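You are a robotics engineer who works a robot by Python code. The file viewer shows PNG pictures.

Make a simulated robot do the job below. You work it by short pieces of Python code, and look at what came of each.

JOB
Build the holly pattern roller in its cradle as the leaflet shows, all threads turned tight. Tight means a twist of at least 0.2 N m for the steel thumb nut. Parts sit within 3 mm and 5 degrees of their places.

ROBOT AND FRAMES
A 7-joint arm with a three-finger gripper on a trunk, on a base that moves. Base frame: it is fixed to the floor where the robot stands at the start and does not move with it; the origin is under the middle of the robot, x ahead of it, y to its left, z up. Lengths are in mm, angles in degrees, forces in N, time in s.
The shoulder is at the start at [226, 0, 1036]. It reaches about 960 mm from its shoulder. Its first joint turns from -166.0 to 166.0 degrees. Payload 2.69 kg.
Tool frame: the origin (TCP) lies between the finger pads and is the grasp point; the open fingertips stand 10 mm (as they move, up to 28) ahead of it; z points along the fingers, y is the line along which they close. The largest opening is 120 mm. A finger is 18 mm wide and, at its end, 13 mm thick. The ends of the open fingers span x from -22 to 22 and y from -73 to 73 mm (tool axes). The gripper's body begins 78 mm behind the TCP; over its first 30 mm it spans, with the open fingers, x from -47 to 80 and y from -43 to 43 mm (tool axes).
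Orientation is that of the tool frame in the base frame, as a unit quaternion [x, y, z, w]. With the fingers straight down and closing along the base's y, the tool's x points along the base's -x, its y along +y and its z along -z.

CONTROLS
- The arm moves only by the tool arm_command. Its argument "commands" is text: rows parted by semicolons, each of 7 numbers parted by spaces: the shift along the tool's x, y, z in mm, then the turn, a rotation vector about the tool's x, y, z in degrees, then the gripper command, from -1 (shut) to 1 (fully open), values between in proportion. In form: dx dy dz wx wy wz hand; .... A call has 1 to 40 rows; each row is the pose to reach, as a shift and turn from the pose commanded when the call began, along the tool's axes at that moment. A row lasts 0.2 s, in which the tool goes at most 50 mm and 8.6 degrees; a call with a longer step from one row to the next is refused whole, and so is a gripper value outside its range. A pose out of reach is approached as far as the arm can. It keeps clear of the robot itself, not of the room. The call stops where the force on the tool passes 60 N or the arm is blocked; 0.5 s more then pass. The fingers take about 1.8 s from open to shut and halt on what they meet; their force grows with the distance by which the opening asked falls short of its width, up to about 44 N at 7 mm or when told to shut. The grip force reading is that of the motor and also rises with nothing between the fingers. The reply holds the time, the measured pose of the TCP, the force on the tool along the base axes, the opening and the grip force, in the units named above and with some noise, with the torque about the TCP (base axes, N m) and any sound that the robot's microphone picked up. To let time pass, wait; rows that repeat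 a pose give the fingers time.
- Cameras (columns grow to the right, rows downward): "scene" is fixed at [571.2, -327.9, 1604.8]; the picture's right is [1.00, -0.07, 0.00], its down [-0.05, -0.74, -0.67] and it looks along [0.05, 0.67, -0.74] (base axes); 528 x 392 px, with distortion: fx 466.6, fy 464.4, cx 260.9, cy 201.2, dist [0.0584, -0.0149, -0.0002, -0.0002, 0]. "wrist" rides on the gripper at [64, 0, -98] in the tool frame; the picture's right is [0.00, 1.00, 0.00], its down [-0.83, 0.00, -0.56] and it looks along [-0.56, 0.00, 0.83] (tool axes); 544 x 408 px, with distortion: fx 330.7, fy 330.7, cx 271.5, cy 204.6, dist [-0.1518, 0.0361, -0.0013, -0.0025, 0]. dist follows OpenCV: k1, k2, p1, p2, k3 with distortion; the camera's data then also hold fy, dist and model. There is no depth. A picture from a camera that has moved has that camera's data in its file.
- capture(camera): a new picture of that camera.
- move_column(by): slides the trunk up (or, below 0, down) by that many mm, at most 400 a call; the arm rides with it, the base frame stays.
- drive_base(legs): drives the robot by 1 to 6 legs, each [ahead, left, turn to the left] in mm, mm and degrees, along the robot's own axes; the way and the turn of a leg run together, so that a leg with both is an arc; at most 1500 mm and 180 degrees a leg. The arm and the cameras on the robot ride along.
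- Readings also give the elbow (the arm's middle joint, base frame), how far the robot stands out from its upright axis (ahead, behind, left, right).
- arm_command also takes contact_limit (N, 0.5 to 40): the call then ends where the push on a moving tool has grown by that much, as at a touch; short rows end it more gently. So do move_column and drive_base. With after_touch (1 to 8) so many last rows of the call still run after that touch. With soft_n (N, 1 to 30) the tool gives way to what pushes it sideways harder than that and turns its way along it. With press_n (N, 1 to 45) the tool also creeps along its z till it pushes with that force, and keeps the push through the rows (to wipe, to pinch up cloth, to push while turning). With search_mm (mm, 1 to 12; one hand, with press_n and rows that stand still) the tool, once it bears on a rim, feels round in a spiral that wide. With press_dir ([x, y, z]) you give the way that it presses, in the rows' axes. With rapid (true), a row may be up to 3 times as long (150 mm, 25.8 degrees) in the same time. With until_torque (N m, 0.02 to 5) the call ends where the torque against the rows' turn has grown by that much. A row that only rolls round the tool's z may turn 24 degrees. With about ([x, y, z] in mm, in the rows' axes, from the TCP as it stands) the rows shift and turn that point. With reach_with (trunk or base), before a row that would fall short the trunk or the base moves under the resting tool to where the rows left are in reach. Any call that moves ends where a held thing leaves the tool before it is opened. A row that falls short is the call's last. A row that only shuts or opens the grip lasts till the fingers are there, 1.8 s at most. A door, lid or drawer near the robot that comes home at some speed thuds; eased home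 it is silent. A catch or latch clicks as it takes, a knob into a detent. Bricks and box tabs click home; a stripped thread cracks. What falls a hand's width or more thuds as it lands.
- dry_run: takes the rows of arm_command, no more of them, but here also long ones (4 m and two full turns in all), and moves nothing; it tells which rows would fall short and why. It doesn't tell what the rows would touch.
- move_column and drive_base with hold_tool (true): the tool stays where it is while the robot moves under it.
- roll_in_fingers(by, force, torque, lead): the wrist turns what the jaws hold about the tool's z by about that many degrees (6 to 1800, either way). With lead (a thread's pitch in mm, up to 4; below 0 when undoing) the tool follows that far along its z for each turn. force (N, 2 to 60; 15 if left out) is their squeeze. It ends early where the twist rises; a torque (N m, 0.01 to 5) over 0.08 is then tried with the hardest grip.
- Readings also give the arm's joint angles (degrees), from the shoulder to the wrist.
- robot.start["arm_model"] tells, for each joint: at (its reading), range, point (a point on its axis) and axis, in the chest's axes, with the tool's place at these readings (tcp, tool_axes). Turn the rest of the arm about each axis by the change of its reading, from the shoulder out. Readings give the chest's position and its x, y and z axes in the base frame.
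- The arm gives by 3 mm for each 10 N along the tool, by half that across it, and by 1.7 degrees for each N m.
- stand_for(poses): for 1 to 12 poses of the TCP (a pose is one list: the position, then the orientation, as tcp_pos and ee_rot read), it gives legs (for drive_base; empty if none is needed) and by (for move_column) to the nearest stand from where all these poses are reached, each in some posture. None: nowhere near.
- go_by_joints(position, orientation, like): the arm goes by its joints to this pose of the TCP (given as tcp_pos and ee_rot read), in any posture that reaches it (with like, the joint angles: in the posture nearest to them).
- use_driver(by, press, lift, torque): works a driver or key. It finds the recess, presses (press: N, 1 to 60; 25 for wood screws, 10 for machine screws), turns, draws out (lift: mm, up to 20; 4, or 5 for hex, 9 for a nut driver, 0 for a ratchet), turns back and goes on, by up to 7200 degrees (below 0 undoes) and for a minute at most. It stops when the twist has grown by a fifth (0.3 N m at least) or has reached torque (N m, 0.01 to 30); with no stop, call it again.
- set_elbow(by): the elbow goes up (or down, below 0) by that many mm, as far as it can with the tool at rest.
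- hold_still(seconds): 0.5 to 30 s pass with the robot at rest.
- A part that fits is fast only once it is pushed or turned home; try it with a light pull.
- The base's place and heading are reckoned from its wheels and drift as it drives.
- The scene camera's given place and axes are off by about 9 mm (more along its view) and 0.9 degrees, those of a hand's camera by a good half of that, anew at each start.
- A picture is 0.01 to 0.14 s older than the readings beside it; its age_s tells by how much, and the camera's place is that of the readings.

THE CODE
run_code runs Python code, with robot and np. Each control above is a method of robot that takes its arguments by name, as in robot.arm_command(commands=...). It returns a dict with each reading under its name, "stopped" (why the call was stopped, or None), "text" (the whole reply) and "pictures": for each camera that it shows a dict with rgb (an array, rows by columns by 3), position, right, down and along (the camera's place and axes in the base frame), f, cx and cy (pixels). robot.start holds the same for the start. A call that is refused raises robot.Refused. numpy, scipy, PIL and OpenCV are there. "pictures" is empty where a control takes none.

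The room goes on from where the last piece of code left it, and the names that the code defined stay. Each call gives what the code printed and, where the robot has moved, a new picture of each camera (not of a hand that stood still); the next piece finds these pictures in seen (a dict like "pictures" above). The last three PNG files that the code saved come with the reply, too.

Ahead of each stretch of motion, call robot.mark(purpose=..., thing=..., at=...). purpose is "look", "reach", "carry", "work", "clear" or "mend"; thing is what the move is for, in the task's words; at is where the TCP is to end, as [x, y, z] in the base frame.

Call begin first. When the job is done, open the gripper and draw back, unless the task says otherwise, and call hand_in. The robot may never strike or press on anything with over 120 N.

Request:
begin()

```text
The code runs in /workdir/runs/start0.
time: 0.0
tcp_pos: [519.5, -116.3, 1056.4]
ee_rot: [-0.001, 1.0, 0.0, 0.0]
wrist_force: [-0.2, -1.2, 0.0]
ft_torque: [0.0, -0.01, -0.01]
grip_width: 119.9
grasp_force: 0.0
joint angles: [85.9, 104.1, -52.9, 122.8, -56.1, 111.1, -131.8]
elbow: [280.1, -342.3, 1144.9]
trunk travel left (down, up): [-613.0, 0.0]
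robot x, y, heading: [0.7, -0.2, -0.1]
stands out: [571.0, 306.0, 306.0, 414.0]
chest position: [125.4, 0.0, 1035.5]
chest axes: [[1.0, 0.0, 0.0], [0.0, 1.0, 0.0], [0.0, 0.0, 1.0]]
at 0 s; pictures: scene, wrist
```

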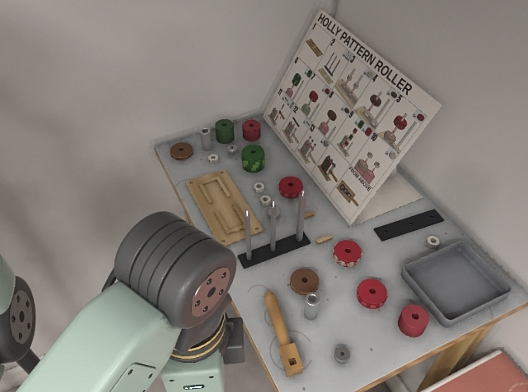

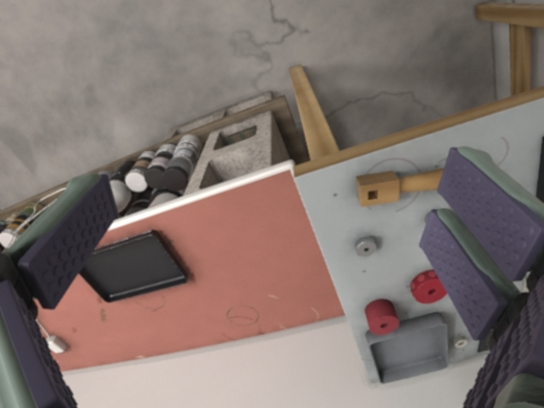

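```python
import cv2, json
from PIL import Image
st = robot.start
for k,v in st.items():
    if k!='pictures': print(k, v)
for c,p in st['pictures'].items():
    print(c, {k:v for k,v in p.items() if k!='rgb'})
im = st['pictures']['scene']['rgb']
def up(im, box=None, s=4, name='a.png'):
    if box: im = im[box[1]:box[3], box[0]:box[2]]
    o = cv2.resize(im, None, fx=s, fy=s, interpolation=cv2.INTER_CUBIC)
    Image.fromarray(o).save(name)
up(im,(255,0,450,230),6,'a.png')
up(im,(145,100,345,280),6,'b.png')
up(im,(230,180,528,392),4,'c.png')
```

```text
stopped None
text time: 0.0
tcp_pos: [519.5, -116.3, 1056.4]
ee_rot: [-0.001, 1.0, 0.0, 0.0]
wrist_force: [-0.2, -1.2, 0.0]
ft_torque: [0.0, -0.01, -0.01]
grip_width: 119.9
grasp_force: 0.0
joint angles: [85.9, 104.1, -52.9, 122.8, -56.1, 111.1, -131.8]
elbow: [280.1, -342.3, 1144.9]
trunk travel left (down, up): [-613.0, 0.0]
robot x, y, heading: [0.7, -0.2, -0.1]
stands out: [571.0, 306.0, 306.0, 414.0]
chest position: [125.4, 0.0, 1035.5]
chest axes: [[1.0, 0.0, 0.0], [0.0, 1.0, 0.0], [0.0, 0.0, 1.0]]
time 0.0
tcp_pos [519.5, -116.3, 1056.4]
ee_rot [-0.001, 1.0, 0.0, 0.0]
wrist_force [-0.2, -1.2, 0.0]
ft_torque [0.0, -0.01, -0.01]
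grip_width 119.9
grasp_force 0.0
joint angles [85.9, 104.1, -52.9, 122.8, -56.1, 111.1, -131.8]
elbow [280.1, -342.3, 1144.9]
trunk travel left (down, up) [-613.0, 0.0]
robot x, y, heading [0.7, -0.2, -0.1]
stands out [571.0, 306.0, 306.0, 414.0]
chest position [125.4, 0.0, 1035.5]
chest axes [[1.0, 0.0, 0.0], [0.0, 1.0, 0.0], [0.0, 0.0, 1.0]]
arm_model {'at': [85.89, 104.05, -52.94, 122.81, -56.06, 111.09, -131.83], 'range': [[-164.0, 164.0], [-66.0, 124.0], [-147.0, 147.0], [2.0, 147.0], [-164.0, 164.0], [-115.0, 115.0], [-172.0, 172.0]], 'point': [[100.0, 0.0, 100.0], [100.0, 0.0, 0.0], [107.5, -104.5, 26.2], [152.7, -341.2, 108.0], [241.5, -285.9, 167.9], [393.9, -115.8, 256.0], [393.9, -115.8, 186.0]], 'axis': [[0.0, 0.0, -1.0], [-0.9974, -0.0717, 0.0], [0.0695, -0.9676, 0.2428], [-0.6151, 0.1501, 0.7741], [0.6225, 0.695, 0.3599], [-0.7449, 0.6672, 0.0], [0.0001, 0.0, -1.0]], 'slides': [False, False, False, False, False, False, False], 'tcp': [393.9, -115.8, 20.6], 'tool_axes': [[-1.0, 0.0002, -0.0001], [0.0002, 1.0, 0.0], [0.0001, 0.0, -1.0]]}
scene {'position': array([ 571.2, -327.9, 1604.8]), 'right': array([ 0.9977, -0.068 ,  0.    ]), 'down': array([-0.0506, -0.7429, -0.6675]), 'along': array([ 0.0454,  0.6659, -0.7446]), 'f': 466.6, 'cx': 260.9, 'cy': 201.2, 'fy': 464.4, 'dist': array([ 0.0584, -0.0149, -0.0002, -0.0002,  0.    ]), 'model': 'radial', 'age_s': 0.013}
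wrist {'position': array([ 456.7, -116.5, 1155.1]), 'right': array([-5.5e-03,  1.0e+00, -4.0e-04]), 'down': array([0.8312, 0.0048, 0.556 ]), 'along': array([ 0.556 ,  0.0028, -0.8312]), 'f': 330.7, 'cx': 271.5, 'cy': 204.6, 'fy': 330.7, 'dist': array([-0.1518,  0.0361, -0.0013, -0.0025,  0.    ]), 'model': 'radial', 'age_s': 0.036}
at 0 s; pictures: a.png, b.png, c.png
```

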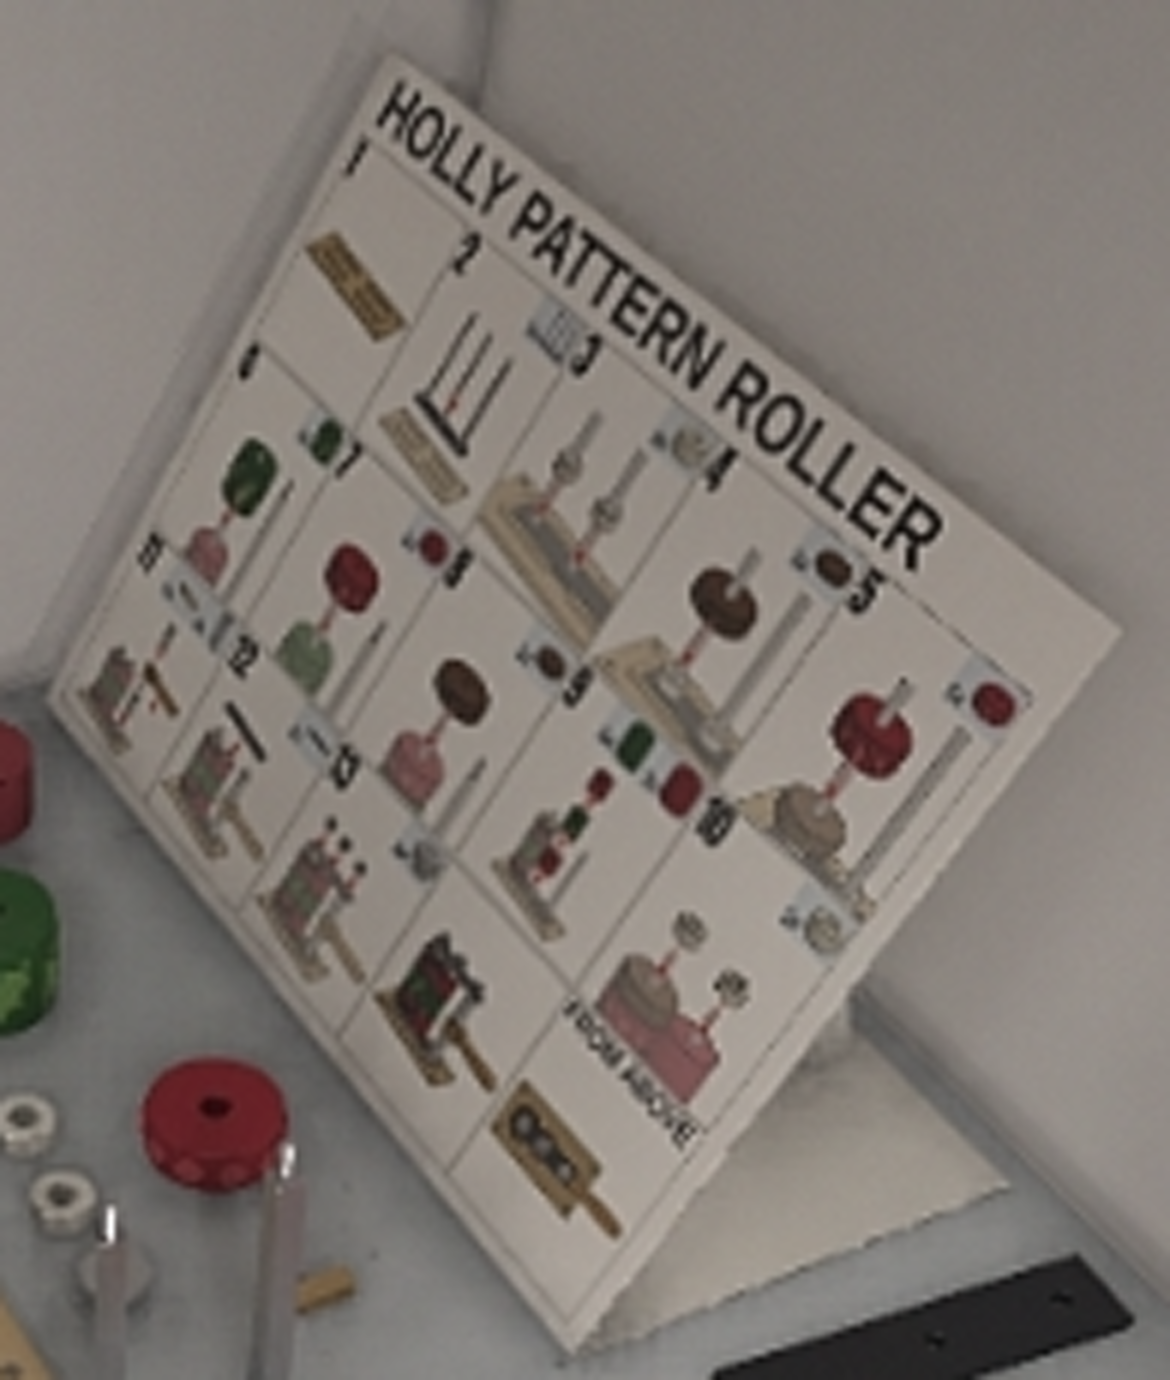

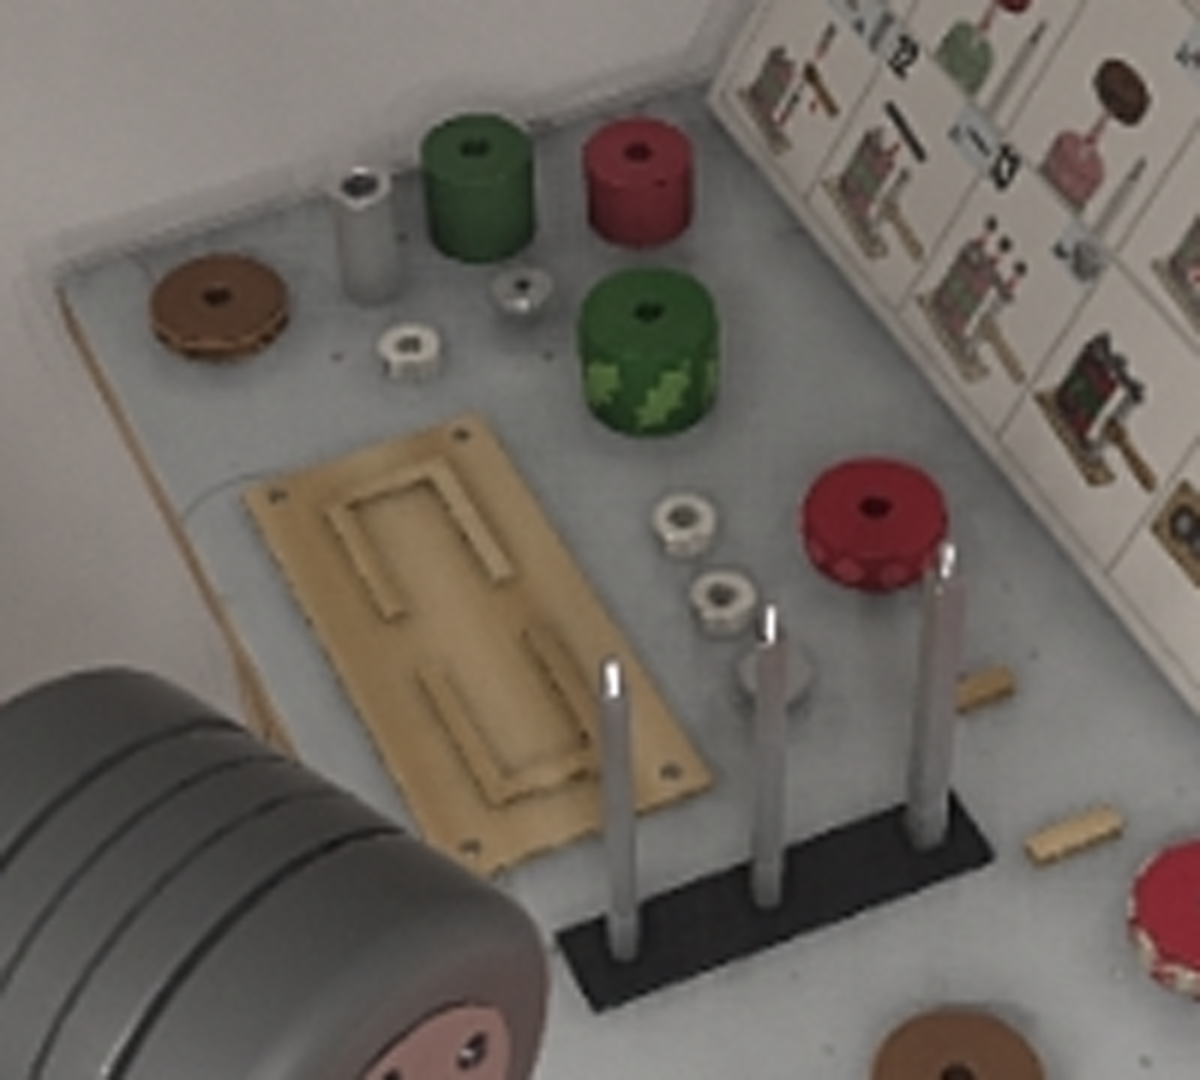

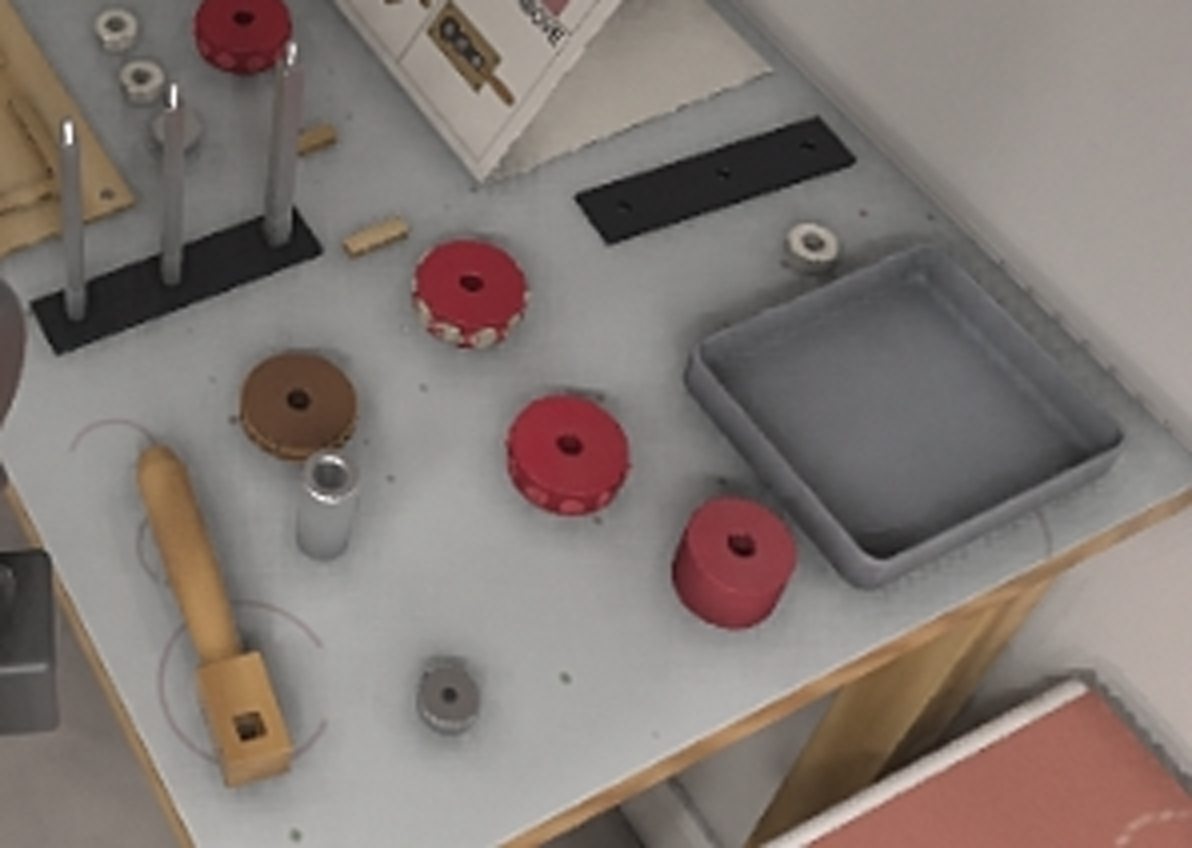

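```python
from scipy.spatial.transform import Rotation as Rot
def avgcap(cam, n=8):
    ps=[]
    for i in range(n):
        r=robot.capture(camera=cam)
        ps.append(r['pictures'][cam])
    p=dict(ps[-1]); p['rgb']=np.clip(np.mean([q['rgb'].astype(float) for q in ps],0)+0.5,0,255).astype(np.uint8)
    for k in ['position','right','down','along']:
        p[k]=np.mean([q[k] for q in ps],0)
    p['r']={k:v for k,v in r.items() if k!='pictures'}
    return p
def KD(p):
    return np.array([[p['f'],0,p['cx']],[0,p.get('fy',p['f']),p['cy']],[0,0,1.]]), np.array(p['dist'],float)
def Rc(p):
    M=np.array([p['right'],p['down'],p['along']],float).T
    U,S,Vt=np.linalg.svd(M); return U@Vt
def ray(p,uv):
    K,D=KD(p)
    n=cv2.undistortPointsIter(np.array(uv,float).reshape(-1,1,2),K,D,None,None,(3,50,1e-9)).reshape(-1,2)
    d=np.c_[n,np.ones(len(n))]@Rc(p).T
    d/=np.linalg.norm(d,axis=1)[:,None]
    return d if np.ndim(uv)>1 else d[0]
def onz(p,uv,z):
    d=ray(p,uv); o=np.array(p['position'],float)
    if d.ndim==1: return o+d*(z-o[2])/d[2]
    return o+d*((z-o[2])/d[:,2])[:,None]
def proj(p,X):
    K,D=KD(p); X=np.array(X,float)
    Xc=(X.reshape(-1,3)-p['position'])@Rc(p)
    uv,_=cv2.projectPoints(Xc,np.zeros(3),np.zeros(3),K,D)
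    uv=uv.reshape(-1,2)
    return uv if X.ndim>1 else uv[0]
def tri(obs):
    A=np.zeros((3,3));b=np.zeros(3)
    for p,uv in obs:
        d=ray(p,uv);M=np.eye(3)-np.outer(d,d);A+=M;b+=M@p['position']
    X=np.linalg.solve(A,b)
    return X,[np.round(proj(p,X)-uv,1) for p,uv in obs]
S0=avgcap('scene',16); W0=avgcap('wrist',8)
print(S0['r'])
up(S0['rgb'],(255,0,450,230),6,'a.png')
up(W0['rgb'],(280,80,544,400),4,'b.png')
# rectify leaflet
src=np.float32([[255+388/6,52/6],[255+1123/6,628/6],[255+572/6,1358/6],[255+45/6,700/6]])-0.42
dst=np.float32([[0,0],[1500,0],[1500,1100],[0,1100]])
H=cv2.getPerspectiveTransform(src,dst)
Image.fromarray(cv2.warpPerspective(S0['rgb'],H,(1500,1100),flags=cv2.INTER_LANCZOS4)).save('c.png')
```

```text
{'stopped': None, 'text': 'taken', 'taken': ''}
at 0 s; pictures: a.png, b.png, c.png
```

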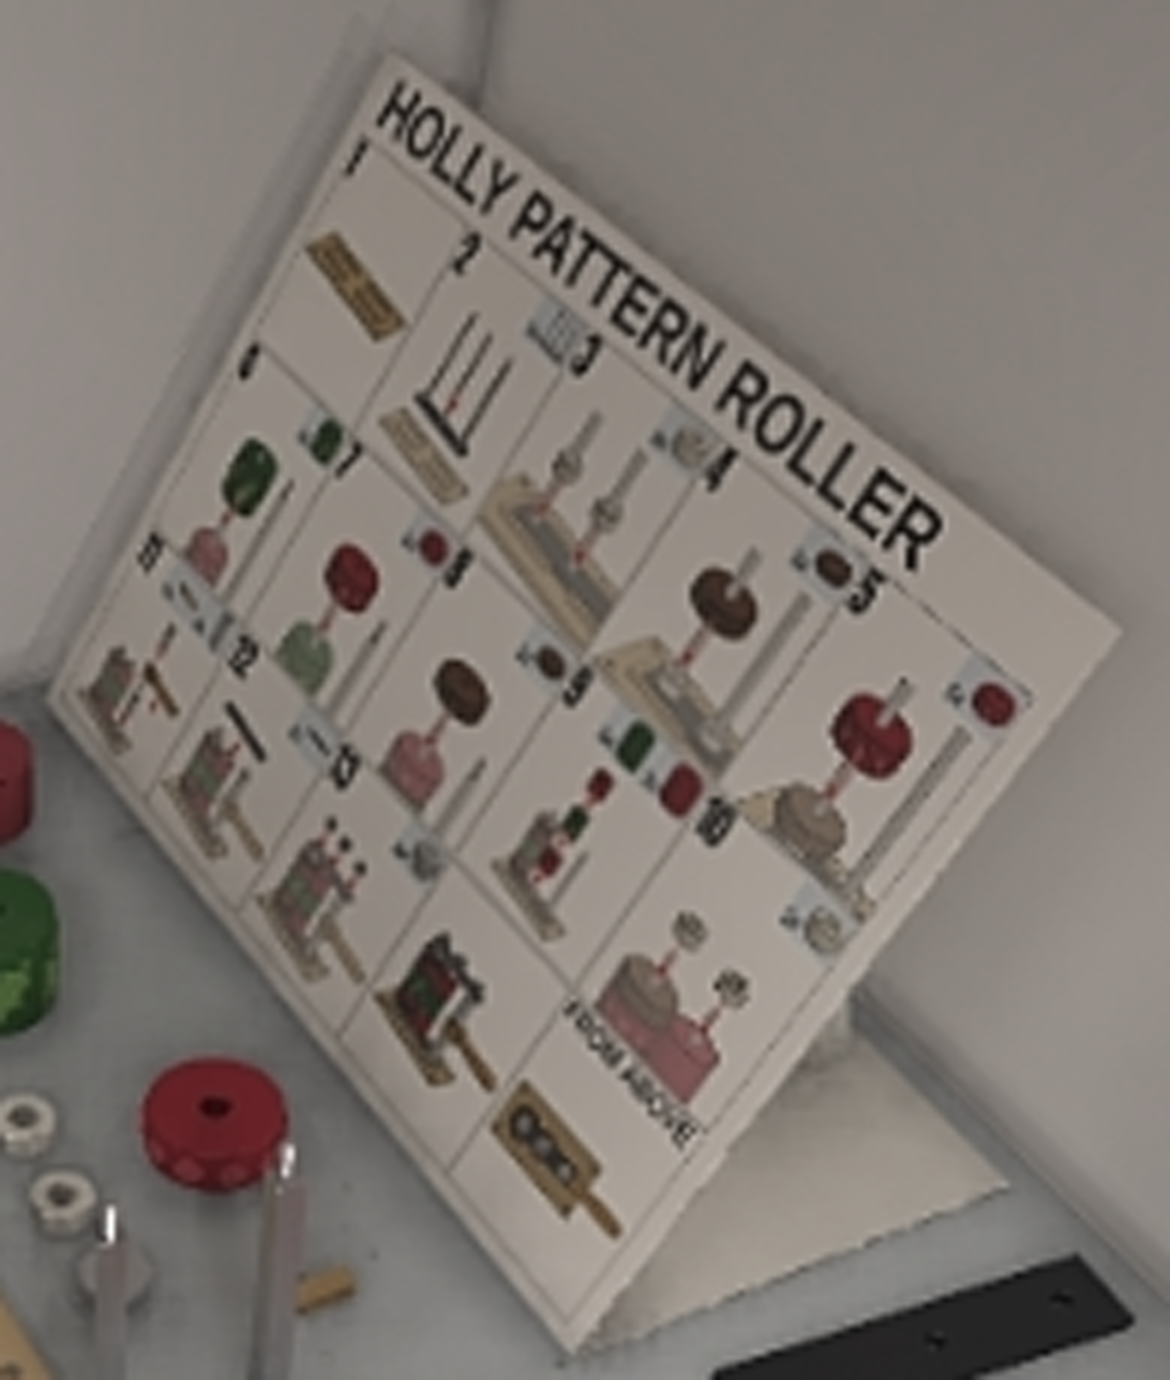

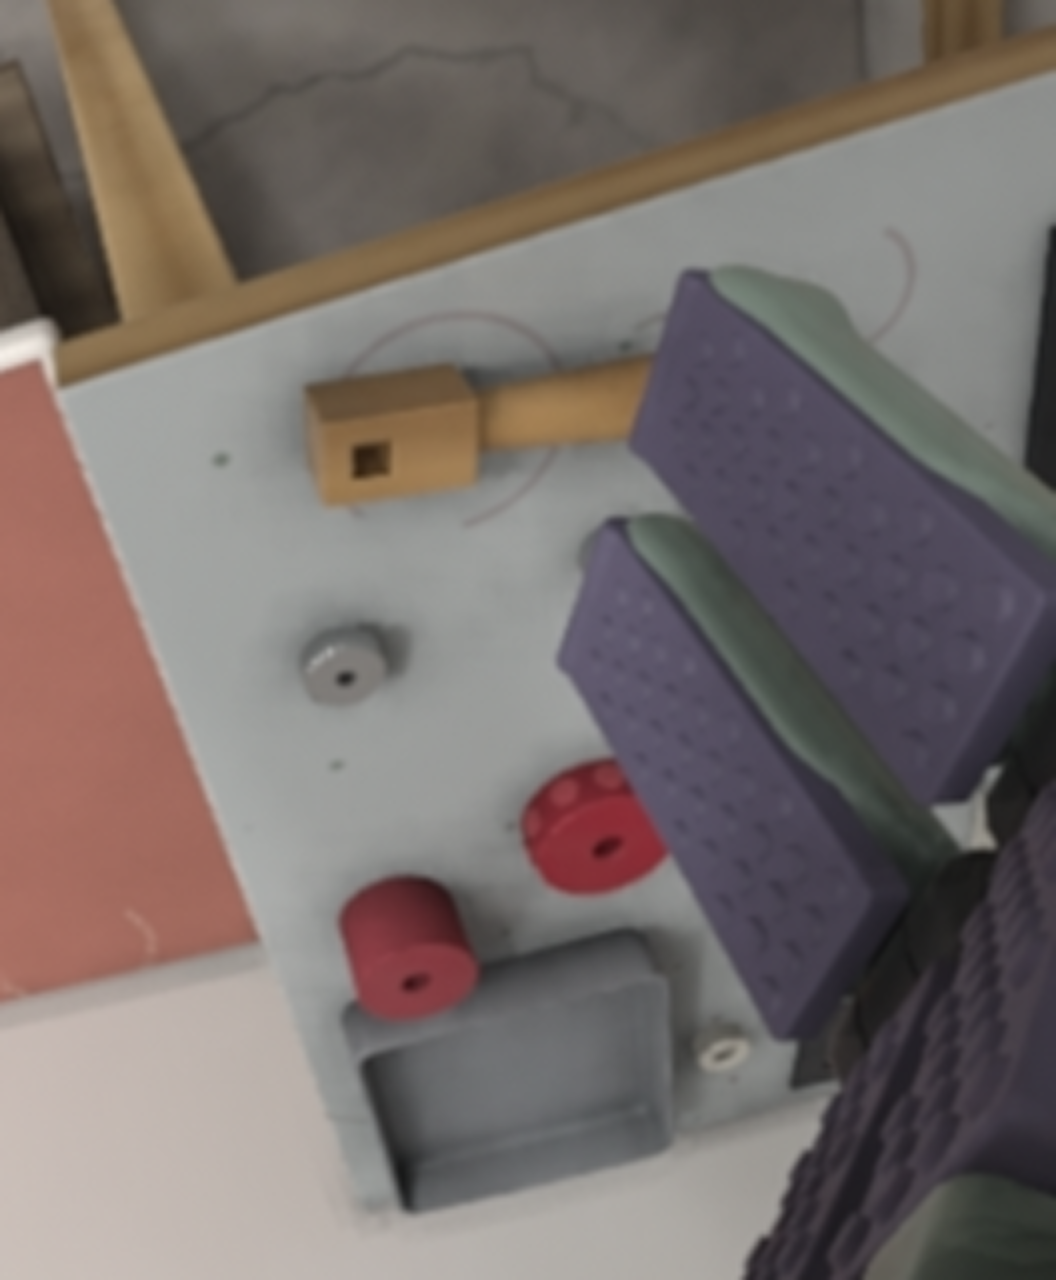

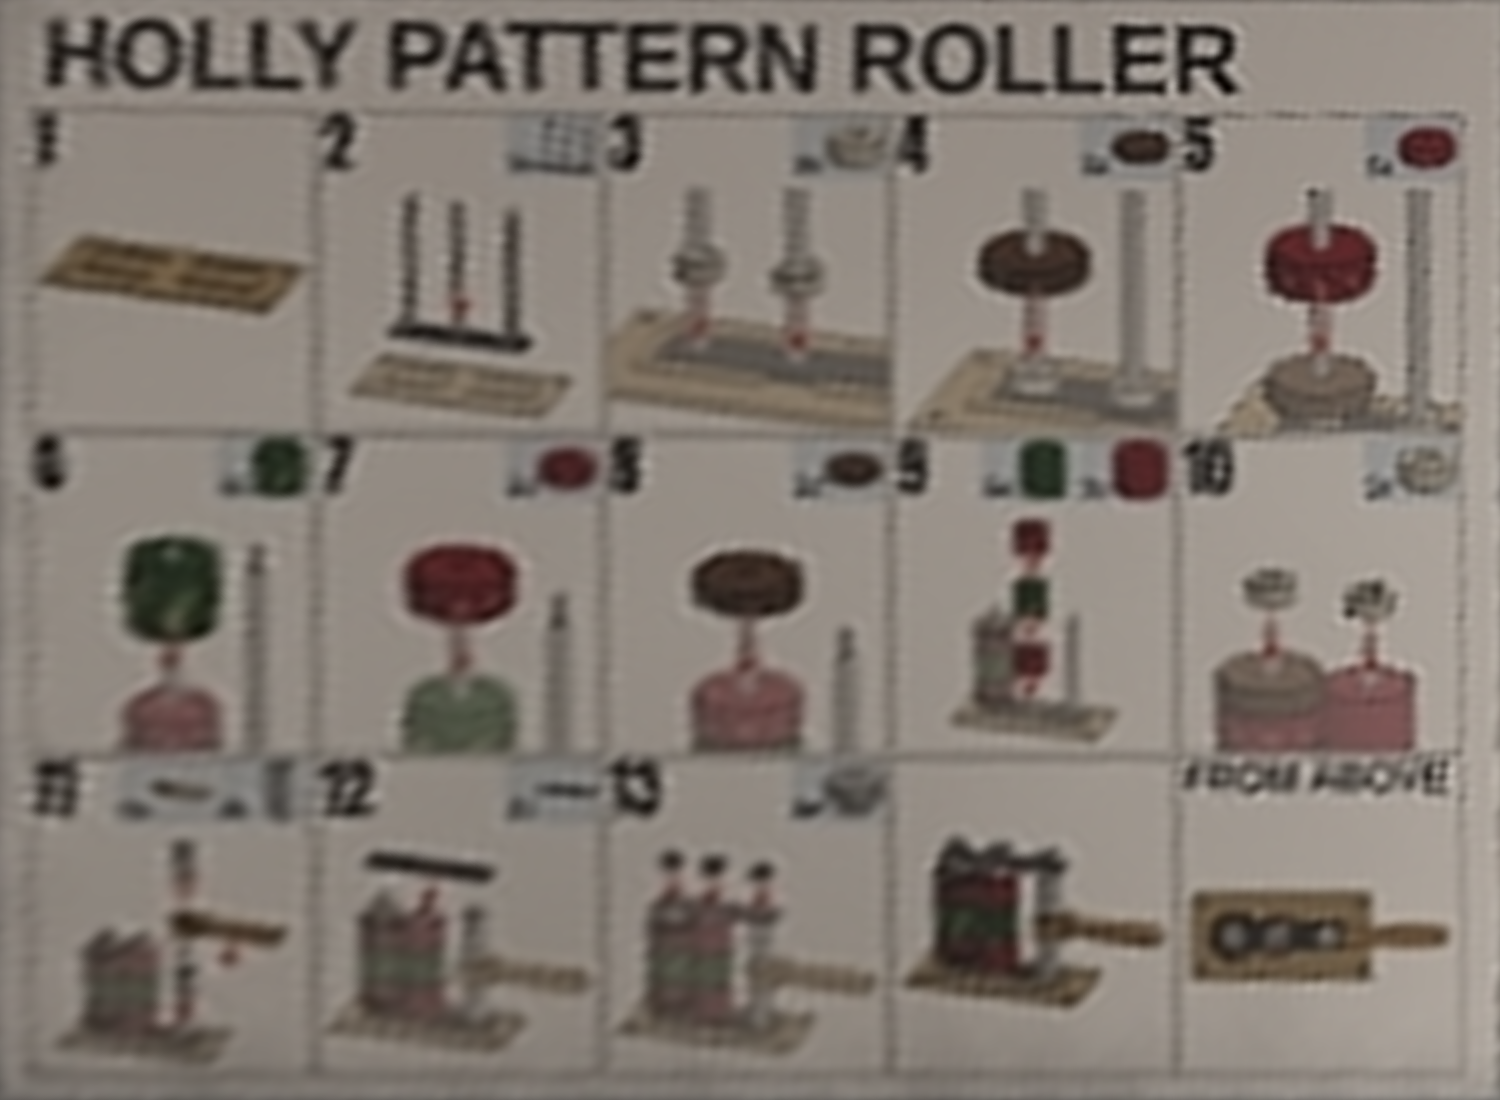

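```python
def U(x,y,box,s): return np.array([box[0]+(x+0.5)/s-0.5, box[1]+(y+0.5)/s-0.5])
bw=(280,80);bc=(230,180);bb=(145,100)
pairs={'nut':((448,695),(346,679)),'handlehole':((248,727),(372,460)),'redA':((570,444),(607,847)),'redplain':((741,544),(416,983)),'white':((812,242),(724,1054)),'spot':((296,835),(221,459)),'spot2':((566,678),(337,765))}
for k,(a,b) in pairs.items():
    print(k,tri([(S0,U(*a,bc,4)),(W0,U(*b,bw,4))]))
```

```text
nut (array([729.69277204,   1.07521494, 845.75110791]), [array([-0.1, -1.9]), array([-2.4, -0.7])])
handlehole (array([643.80181484,  -9.09924702, 852.86580816]), [array([-0. , -2.6]), array([-3.6, -1.1])])
redA (array([805.91741697, 111.25233213, 852.58504032]), [array([-0.2, -0.8]), array([-1. , -0.2])])
redplain (array([864.30911094,  50.36647935, 864.78021769]), [array([-0.2, -0.7]), array([-0.8, -0.2])])
white (array([955.59739178, 220.73092215, 846.46467064]), [array([0.1, 0.2]), array([0.2, 0. ])])
spot (array([661.55800302, -43.76834703, 823.92101467]), [array([ 0.3, -2.4]), array([-2.9, -1.2])])
spot2 (array([785.40079194,  12.3669213 , 828.45329212]), [array([-0.2, -1.6]), array([-1.8, -0.6])])
at 0 s; pictures: none, as the robot has not moved
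```

```python
ZT=827
def sb(x,y): return U(x,y,bb,6)
def sc(x,y): return U(x,y,bc,4)
items={'brown1':(sb(217,297),12),'sleeve1':(sb(360,184),42),'greenplain':(sb(475,148),38),'redplain1':(sb(638,152),35),'nut1':(sb(521,287),15),'white1':(sb(408,346),10),'holly':(sb(649,312),40),
'white2':(sb(685,517),10),'white3':(sb(722,595),10),'nut2':(sb(775,672),15),'redB':(sb(875,507),22),'brown2':(sc(298,399),12),'sleeve2':(sc(329,470),42),'redstar':(sc(471,284),22),'redA':(sc(570,444),22),'redplain2':(sc(741,544),35),'nut3':(sc(448,695),15),'white4':(sc(812,242),10),
'handlehole':(sc(248,727),24),'handleend':(sc(152,450),12),'plate_h1':(sc(625,207),3),'plate_h2':(sc(724,174),3),'plate_h3':(sc(808,146),3),
'rod1':(sb(623,955),3),'rod2':(sb(766,900),3),'rod3':(sb(927,842),3),
'cr_a':(sb(245,490),5),'cr_b':(sb(476,414),5),'cr_c':(sb(713,779),5),'cr_d':(sb(485,878),5),
'pk_a':(sb(345,510),10),'pk_b':(sb(432,478),10),'pk_c':(sb(585,748),10),'pk_d':(sb(505,780),10),
'tab_a':(sb(62,280),0),'tab_b':(sc(1192,480),0),'tab_c':(sc(195,845),0),'tab_d':(sc(500,843),0),'tab_e':(sb(720,70),0),
'leaf_l':(U(45,700,(255,0),6),0),'leaf_r':(U(572,1358,(255,0),6),0),'dowel1':(sb(985,690),4),'dowel2':(sb(1075,835),4)}
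P={}
for k,(uv,h) in items.items():
    P[k]=onz(S0,uv,ZT+h);print(k,P[k].round(0))
# rod tips
for k,uv in {'rod1':sb(611,660),'rod2':sb(770,605),'rod3':sb(948,545)}.items():
    d=ray(S0,uv);o=S0['position'];t=((P[k][:2]-o[:2])@d[:2])/(d[:2]@d[:2]);print(k,o+t*d)
# top view
def topview(p,z,x0=450,x1=1050,y0=-100,y1=750,s=1.6):
    xs=np.arange(x0,x1,1/s);ys=np.arange(y1,y0,-1/s)
    X,Y=np.meshgrid(xs,ys)
    pts=np.c_[X.ravel(),Y.ravel(),np.full(X.size,z)]
    Xc=(pts-p['position'])@Rc(p)
    K,D=KD(p)
    x=Xc[:,0]/Xc[:,2];y=Xc[:,1]/Xc[:,2];r2=x*x+y*y
    k=1+D[0]*r2+D[1]*r2*r2
    xd=x*k+2*D[2]*x*y+D[3]*(r2+2*x*x);yd=y*k+D[2]*(r2+2*y*y)+2*D[3]*x*y
    u=(K[0,0]*xd+K[0,2]).reshape(X.shape).astype(np.float32);v=(K[1,1]*yd+K[1,2]).reshape(X.shape).astype(np.float32)
    return cv2.remap(p['rgb'],u,v,cv2.INTER_CUBIC)
Image.fromarray(topview(S0,ZT,400,1100,-100,750)).save('a.png')
```

```text
brown1 [434. 542. 839.]
sleeve1 [494. 573. 869.]
greenplain [541. 598. 865.]
redplain1 [609. 595. 862.]
nut1 [558. 536. 842.]
white1 [511. 509. 837.]
holly [608. 490. 867.]
white2 [616. 406. 837.]
white3 [627. 365. 837.]
nut2 [643. 322. 842.]
redB [687. 395. 849.]
brown2 [687. 150. 839.]
sleeve2 [691.  94. 869.]
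redstar [779. 205. 849.]
redA [807. 112. 849.]
redplain2 [865.  50. 862.]
nut3 [730.  -1. 842.]
white4 [960. 228. 837.]
handlehole [643. -13. 851.]
handleend [615. 127. 839.]
plate_h1 [874. 262. 830.]
plate_h2 [932. 281. 830.]
plate_h3 [982. 297. 830.]
rod1 [583. 211. 830.]
rod2 [632. 231. 830.]
rod3 [690. 252. 830.]
cr_a [449. 437. 832.]
cr_b [538. 473. 832.]
cr_c [618. 283. 832.]
cr_d [537. 245. 832.]
pk_a [488. 419. 837.]
pk_b [521. 434. 837.]
pk_c [574. 296. 837.]
pk_d [545. 283. 837.]
tab_a [368. 570. 827.]
tab_b [1095.   89.  827.]
tab_c [619. -50. 827.]
tab_d [743. -57. 827.]
tab_e [651. 694. 827.]
leaf_l [643. 673. 827.]
leaf_r [803. 284. 827.]
dowel1 [719. 318. 831.]
dowel2 [741. 250. 831.]
rod1 [582.33412844 211.36632248 981.48266003]
rod2 [630.96223331 230.84452239 980.51468377]
rod3 [687.4020071  252.10038737 980.23759839]
at 0 s; pictures: a.png
```

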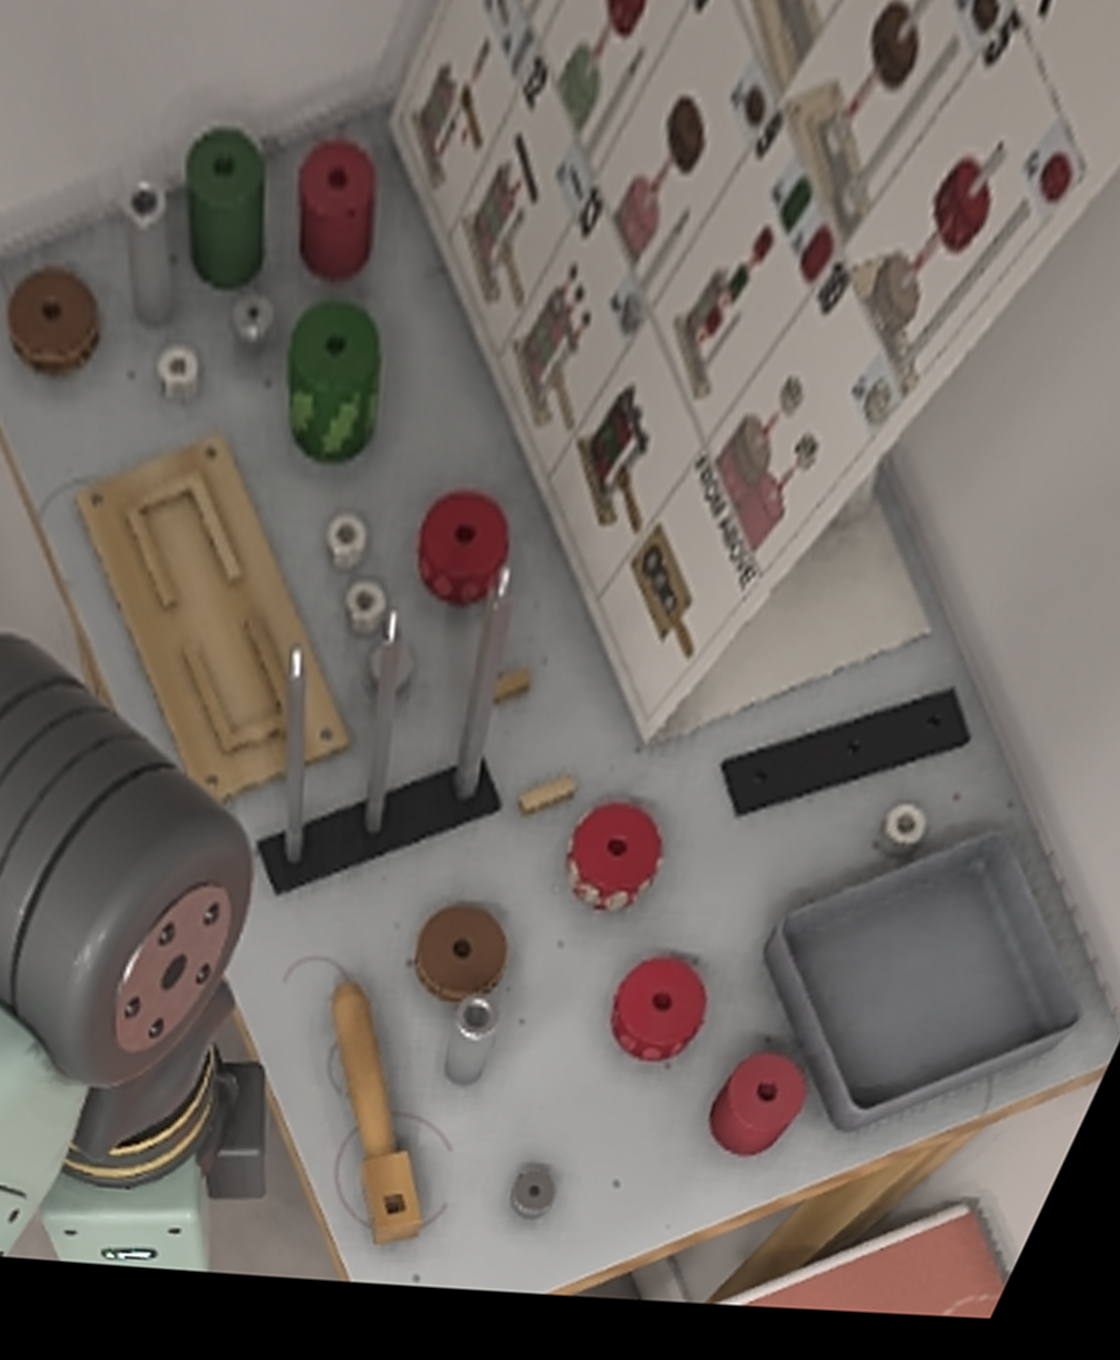

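```python
from scipy.optimize import least_squares
AM=st['arm_model']
TH=np.radians(22.0)
uu=np.array([np.cos(TH),np.sin(TH),0]);vv=np.array([-np.sin(TH),np.cos(TH),0]);zz=np.array([0,0,1.])
def UV(X): X=np.array(X,float);return np.stack([X@uu,X@vv,X[...,2]],-1)
def XY(u,v,z): return u*uu+v*vv+z*zz
def Rtool(head,tilt=0,side=0):
    # head: heading of tool x; tilt>0 : hand leans to the +x (camera) side
    h=np.radians(head);x=np.array([np.cos(h),np.sin(h),0]);z=np.array([0,0,-1.]);y=np.cross(z,x)
    return np.c_[x,y,z]@Rot.from_euler('yx',[-tilt,side],degrees=True).as_matrix()
def fk(q):
    R=np.eye(3);t=np.zeros(3);pts=[]
    for i in range(7):
        p=np.array(AM['point'][i]);a=np.array(AM['axis'][i]);a=a/np.linalg.norm(a)
        pts.append(R@p+t)
        Ri=Rot.from_rotvec(a*np.radians(q[i]-AM['at'][i])).as_matrix()
        t=t+R@(p-Ri@p);R=R@Ri
    return R@np.array(AM['tcp'])+t,R@np.array(AM['tool_axes']).T,np.array(pts)
lo=np.array(AM['range'])[:,0];hi=np.array(AM['range'])[:,1]
def ik(X,R,base,q0):
    bx,by,bh=base;Rb=Rot.from_euler('z',bh,degrees=True).as_matrix();c=np.array([bx,by,0])+Rb@np.array([125,0,1035.5])
    Xc=Rb.T@(X-c);Rr=Rb.T@R
    def f(q):
        p,Rq,_=fk(q);return np.r_[p-Xc,300*Rot.from_matrix(Rq@Rr.T).as_rotvec(),0.01*(q-q0)]
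    s=least_squares(f,np.clip(q0,lo+1,hi-1),bounds=(lo,hi))
    return s.x,np.linalg.norm(s.fun[:6]),fk(s.x)[2]@Rb.T+c
for k in P: print(k,UV(P[k]).round(0))
print(Rtool(180,20).round(2))
b=XY(120,-30,0);base=(b[0],b[1],22)
q0=np.array(AM['at'])
for k,z,h in [('rod2',980,202),('rod2',1060,202),('white4',855,202),('white4',950,202),('plate_h2',855,202),('plate_h2',1040,202),('redplain1',870,202),('greenplain',870,202),('brown1',860,202),('handlehole',860,112),('redplain2',870,112)]:
    q,e,pts=ik(np.r_[P[k][:2],z],Rtool(h),base,q0);print(k,z,q.round(0),round(e,1),UV(pts[3]).round(0))
for v in (190,135,75):
  for z in (910,1060):
    q,e,pts=ik(XY(631,v,z),Rtool(112),base,q0);print(v,z,q.round(0),round(e,1),UV(pts[3]).round(0))
```

```text
brown1 [605. 340. 839.]
sleeve1 [673. 346. 869.]
greenplain [726. 352. 865.]
redplain1 [788. 324. 862.]
nut1 [718. 288. 842.]
white1 [665. 281. 837.]
holly [747. 227. 867.]
white2 [724. 146. 837.]
white3 [719. 104. 837.]
nut2 [717.  58. 842.]
redB [785. 109. 849.]
brown2 [ 693. -118.  839.]
sleeve2 [ 676. -172.  869.]
redstar [ 799. -102.  849.]
redA [ 790. -199.  849.]
redplain2 [ 821. -277.  862.]
nut3 [ 677. -274.  842.]
white4 [ 976. -148.  837.]
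handlehole [ 592. -253.  851.]
handleend [ 618. -113.  839.]
plate_h1 [909. -85. 830.]
plate_h2 [969. -89. 830.]
plate_h3 [1022.  -93.  830.]
rod1 [620. -22. 830.]
rod2 [673. -23. 830.]
rod3 [734. -25. 830.]
cr_a [580. 237. 832.]
cr_b [676. 237. 832.]
cr_c [679.  31. 832.]
cr_d [590.  26. 832.]
pk_a [609. 206. 837.]
pk_b [645. 207. 837.]
pk_c [643.  59. 837.]
pk_d [612.  58. 837.]
tab_a [554. 391. 827.]
tab_b [1048. -328.  827.]
tab_c [ 555. -278.  827.]
tab_d [ 667. -331.  827.]
tab_e [863. 400. 827.]
leaf_l [848. 383. 827.]
leaf_r [851. -38. 827.]
dowel1 [786.  25. 831.]
dowel2 [781. -46. 831.]
[[-0.94  0.    0.34]
 [ 0.    1.   -0.  ]
 [-0.34  0.   -0.94]]
rod2 980 [  68.  106.  -66.  129.  -62.   98. -114.] 0.0 [ 501. -335. 1151.]
rod2 1060 [  69.  114.  -58.  121.  -52.  102. -117.] 0.0 [ 489. -319. 1199.]
white4 855 [  43.   93.  -85.   65.  -89.   95. -158.] 0.0 [ 631. -251. 1056.]
white4 950 [  41.  100.  -82.   60.  -85.  102. -160.] 0.0 [ 634. -236. 1105.]
plate_h2 855 [  41.   93.  -85.   70.  -89.   95. -150.] 0.0 [ 641. -237. 1056.]
plate_h2 1040 [  34.  108.  -79.   55.  -81.  109. -156.] 0.0 [ 646. -194. 1152.]
redplain1 870 [  5.  95. -85.  87. -85.  95. -98.] 0.0 [ 705.  -27. 1070.]
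greenplain 870 [  2.  96. -85.  94. -84.  95. -88.] 0.0 [ 704.   -8. 1073.]
brown1 860 [  2.  97. -85. 113. -82.  92. -69.] 0.0 [ 703.   -8. 1079.]
handlehole 860 [110.  93. -80. 136. -81.  94. -64.] 0.0 [ 255. -379. 1062.]
redplain2 870 [ 75.  94. -84.  94. -85.  96. -70.] 0.0 [ 473. -367. 1065.]
190 910 [ 32. 124. -86. 128. -60.  72.   2.] 0.0 [ 615. -159. 1239.]
190 1060 [ 34. 124. -66. 115. -49.  94.  -0.] 0.0 [ 603. -168. 1249.]
135 910 [ 44. 124. -83. 134. -60.  72.  -3.] 0.0 [ 582. -211. 1240.]
135 1060 [ 46. 124. -62. 120. -47.  93.  -6.] 0.0 [ 567. -218. 1251.]
75 910 [ 57. 124. -80. 138. -59.  72. -11.] 0.0 [ 533. -260. 1242.]
75 1060 [ 60. 124. -58. 124. -45.  93. -15.] 0.0 [ 515. -265. 1252.]
at 0 s; pictures: none, as the robot has not moved
```

```python
ps=[robot.capture(camera='wrist')['pictures']['wrist'] for i in range(5)]
print([p['position'] for p in ps],[p['along'] for p in ps])
LOG=[];last={k:v for k,v in st.items()}
def keep(r,show=True):
    global last
    last=r;LOG.append({k:v for k,v in r.items() if k!='pictures'})
    if show:
        X,R=pose()
        print('t',r['time'],'stop',r['stopped'],'| uvz',UV(X).round(1),'head %.1f'%(np.degrees(np.arctan2(R[1,0],R[0,0]))%360),'zuv',UV(R[:,2]).round(3),'F',r['wrist_force'],'T',r['ft_torque'],'w',r['grip_width'],r['grasp_force'])
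        print('   q',r.get('joint angles'),'elbow',UV(r['elbow']).round(0),'base',r['robot x, y, heading'],'chest z',r['chest position'][2],{k:v for k,v in r.items() if k not in st and k!='pictures'})
    return r
def pose(r=None):
    r=r or last
    return np.array(r['tcp_pos'],float),Rot.from_quat(r['ee_rot']).as_matrix()
robot.mark(purpose='reach',thing='frame with three rods',at=[647,104,1056])
r=keep(robot.drive_base(legs=[[124,-7,22]]))
print(r['text'])
```

```text
[array([ 456.7, -116.5, 1155.1]), array([ 456.7, -116.5, 1155.1]), array([ 456.7, -116.5, 1155.1]), array([ 456.7, -116.5, 1155.1]), array([ 456.7, -116.5, 1155.1])] [array([ 0.556 ,  0.0028, -0.8312]), array([ 0.556 ,  0.0028, -0.8312]), array([ 0.556 ,  0.0028, -0.8312]), array([ 0.556 ,  0.0028, -0.8312]), array([ 0.556 ,  0.0028, -0.8312])]
t 1.8 stop None | uvz [ 638.4 -148.9 1057.1] head 201.7 zuv [ 0.002 -0.    -1.   ] F [-0.9, -0.6, -0.6] T [0.02, 0.02, 0.01] w 119.9 0.0
   q [85.9, 104.1, -52.9, 122.8, -56.1, 111.1, -131.8] elbow [ 395. -373. 1143.] base [122.1, 14.5, 21.8] chest z 1036.7 {}
time: 1.8
tcp_pos: [647.7, 101.1, 1057.1]
ee_rot: [-0.188, 0.982, 0.0, 0.001]
wrist_force: [-0.9, -0.6, -0.6]
ft_torque: [0.02, 0.02, 0.01]
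grip_width: 119.9
grasp_force: 0.0
joint angles: [85.9, 104.1, -52.9, 122.8, -56.1, 111.1, -131.8]
elbow: [506.3, -197.4, 1143.0]
trunk travel left (down, up): [-613.0, 0.0]
robot x, y, heading: [122.1, 14.5, 21.8]
stands out: [571.0, 306.0, 306.0, 413.0]
chest position: [238.5, 63.4, 1036.7]
chest axes: [[0.9289, 0.3703, -0.0002], [-0.3703, 0.9289, -0.0001], [0.0002, 0.0001, 1.0]]
at 2 s; pictures: scene, wrist
```

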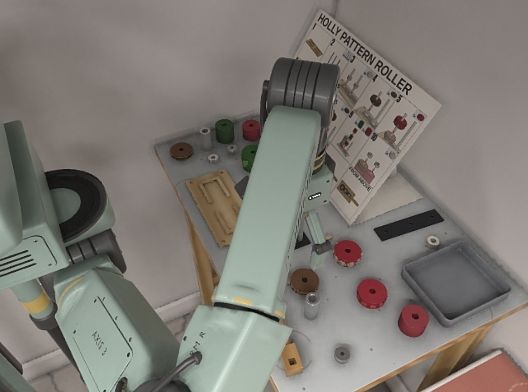

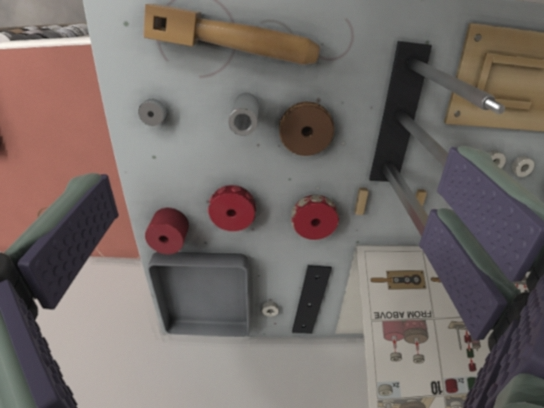

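```python
V={}
def snap(name,n=6):
    p=avgcap('wrist',n);p['X'],p['R']=pose();p['w']=last['grip_width'];V[name]=p
    return p
W0['X'],W0['R']=pose(st);W0['w']=119.9;V['w0']=W0
W1=snap('w1')
for p in (W0,W1):
    print(p['R'].T@(p['position']-p['X']),(p['R'].T@Rc(p)).round(4))
def show(p,box=None,s=3,name='a.png',pts=None,grid=True,gam=1.0):
    im=p['rgb'] if isinstance(p,dict) else p
    if box is None: box=(0,0,im.shape[1],im.shape[0])
    box=[int(b) for b in box]
    box=[max(box[0],0),max(box[1],0),min(box[2],im.shape[1]),min(box[3],im.shape[0])]
    o=cv2.resize(im[box[1]:box[3],box[0]:box[2]],None,fx=s,fy=s,interpolation=cv2.INTER_CUBIC)
    if gam!=1: o=(255*(o/255.)**gam).astype(np.uint8)
    o=np.ascontiguousarray(o)
    if grid:
        stp=50 if s<3 else (20 if s<7 else 10)
        for x in range((box[0]//stp+1)*stp,box[2],stp):
            X=int((x-box[0]+.5)*s);cv2.line(o,(X,0),(X,8),(255,255,0),1);cv2.putText(o,str(x),(X-12,20),0,.4,(255,255,0),1)
        for y in range((box[1]//stp+1)*stp,box[3],stp):
            Y=int((y-box[1]+.5)*s);cv2.line(o,(0,Y),(8,Y),(255,255,0),1);cv2.putText(o,str(y),(10,Y+4),0,.4,(255,255,0),1)
    if pts is not None:
        for q in np.array(pts).reshape(-1,2):
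            if np.all(np.abs(q)<5000): cv2.circle(o,(int(((q[0]-box[0]+.5)*s-.5)*16),int(((q[1]-box[1]+.5)*s-.5)*16)),20,(0,255,255),-1,cv2.LINE_AA,4)
    if name: Image.fromarray(o).save(name)
    return o
show(W1,(80,0,360,260),5,'a.png');show(W1,(340,0,544,240),6,'b.png');show(W1,(240,230,500,408),5,'c.png')
```

```text
[ 6.28002744e+01 -7.43997256e-02 -9.87000000e+01] [[ 3.500e-03 -8.312e-01 -5.560e-01]
 [ 1.000e+00  3.100e-03  1.700e-03]
 [ 4.000e-04 -5.560e-01  8.312e-01]]
[ 65.29813038  -1.01644754 -99.128104  ] [[ 4.800e-03 -8.330e-01 -5.533e-01]
 [ 1.000e+00  4.200e-03  2.400e-03]
 [ 3.000e-04 -5.533e-01  8.330e-01]]
at 2 s; pictures: a.png, b.png, c.png
```

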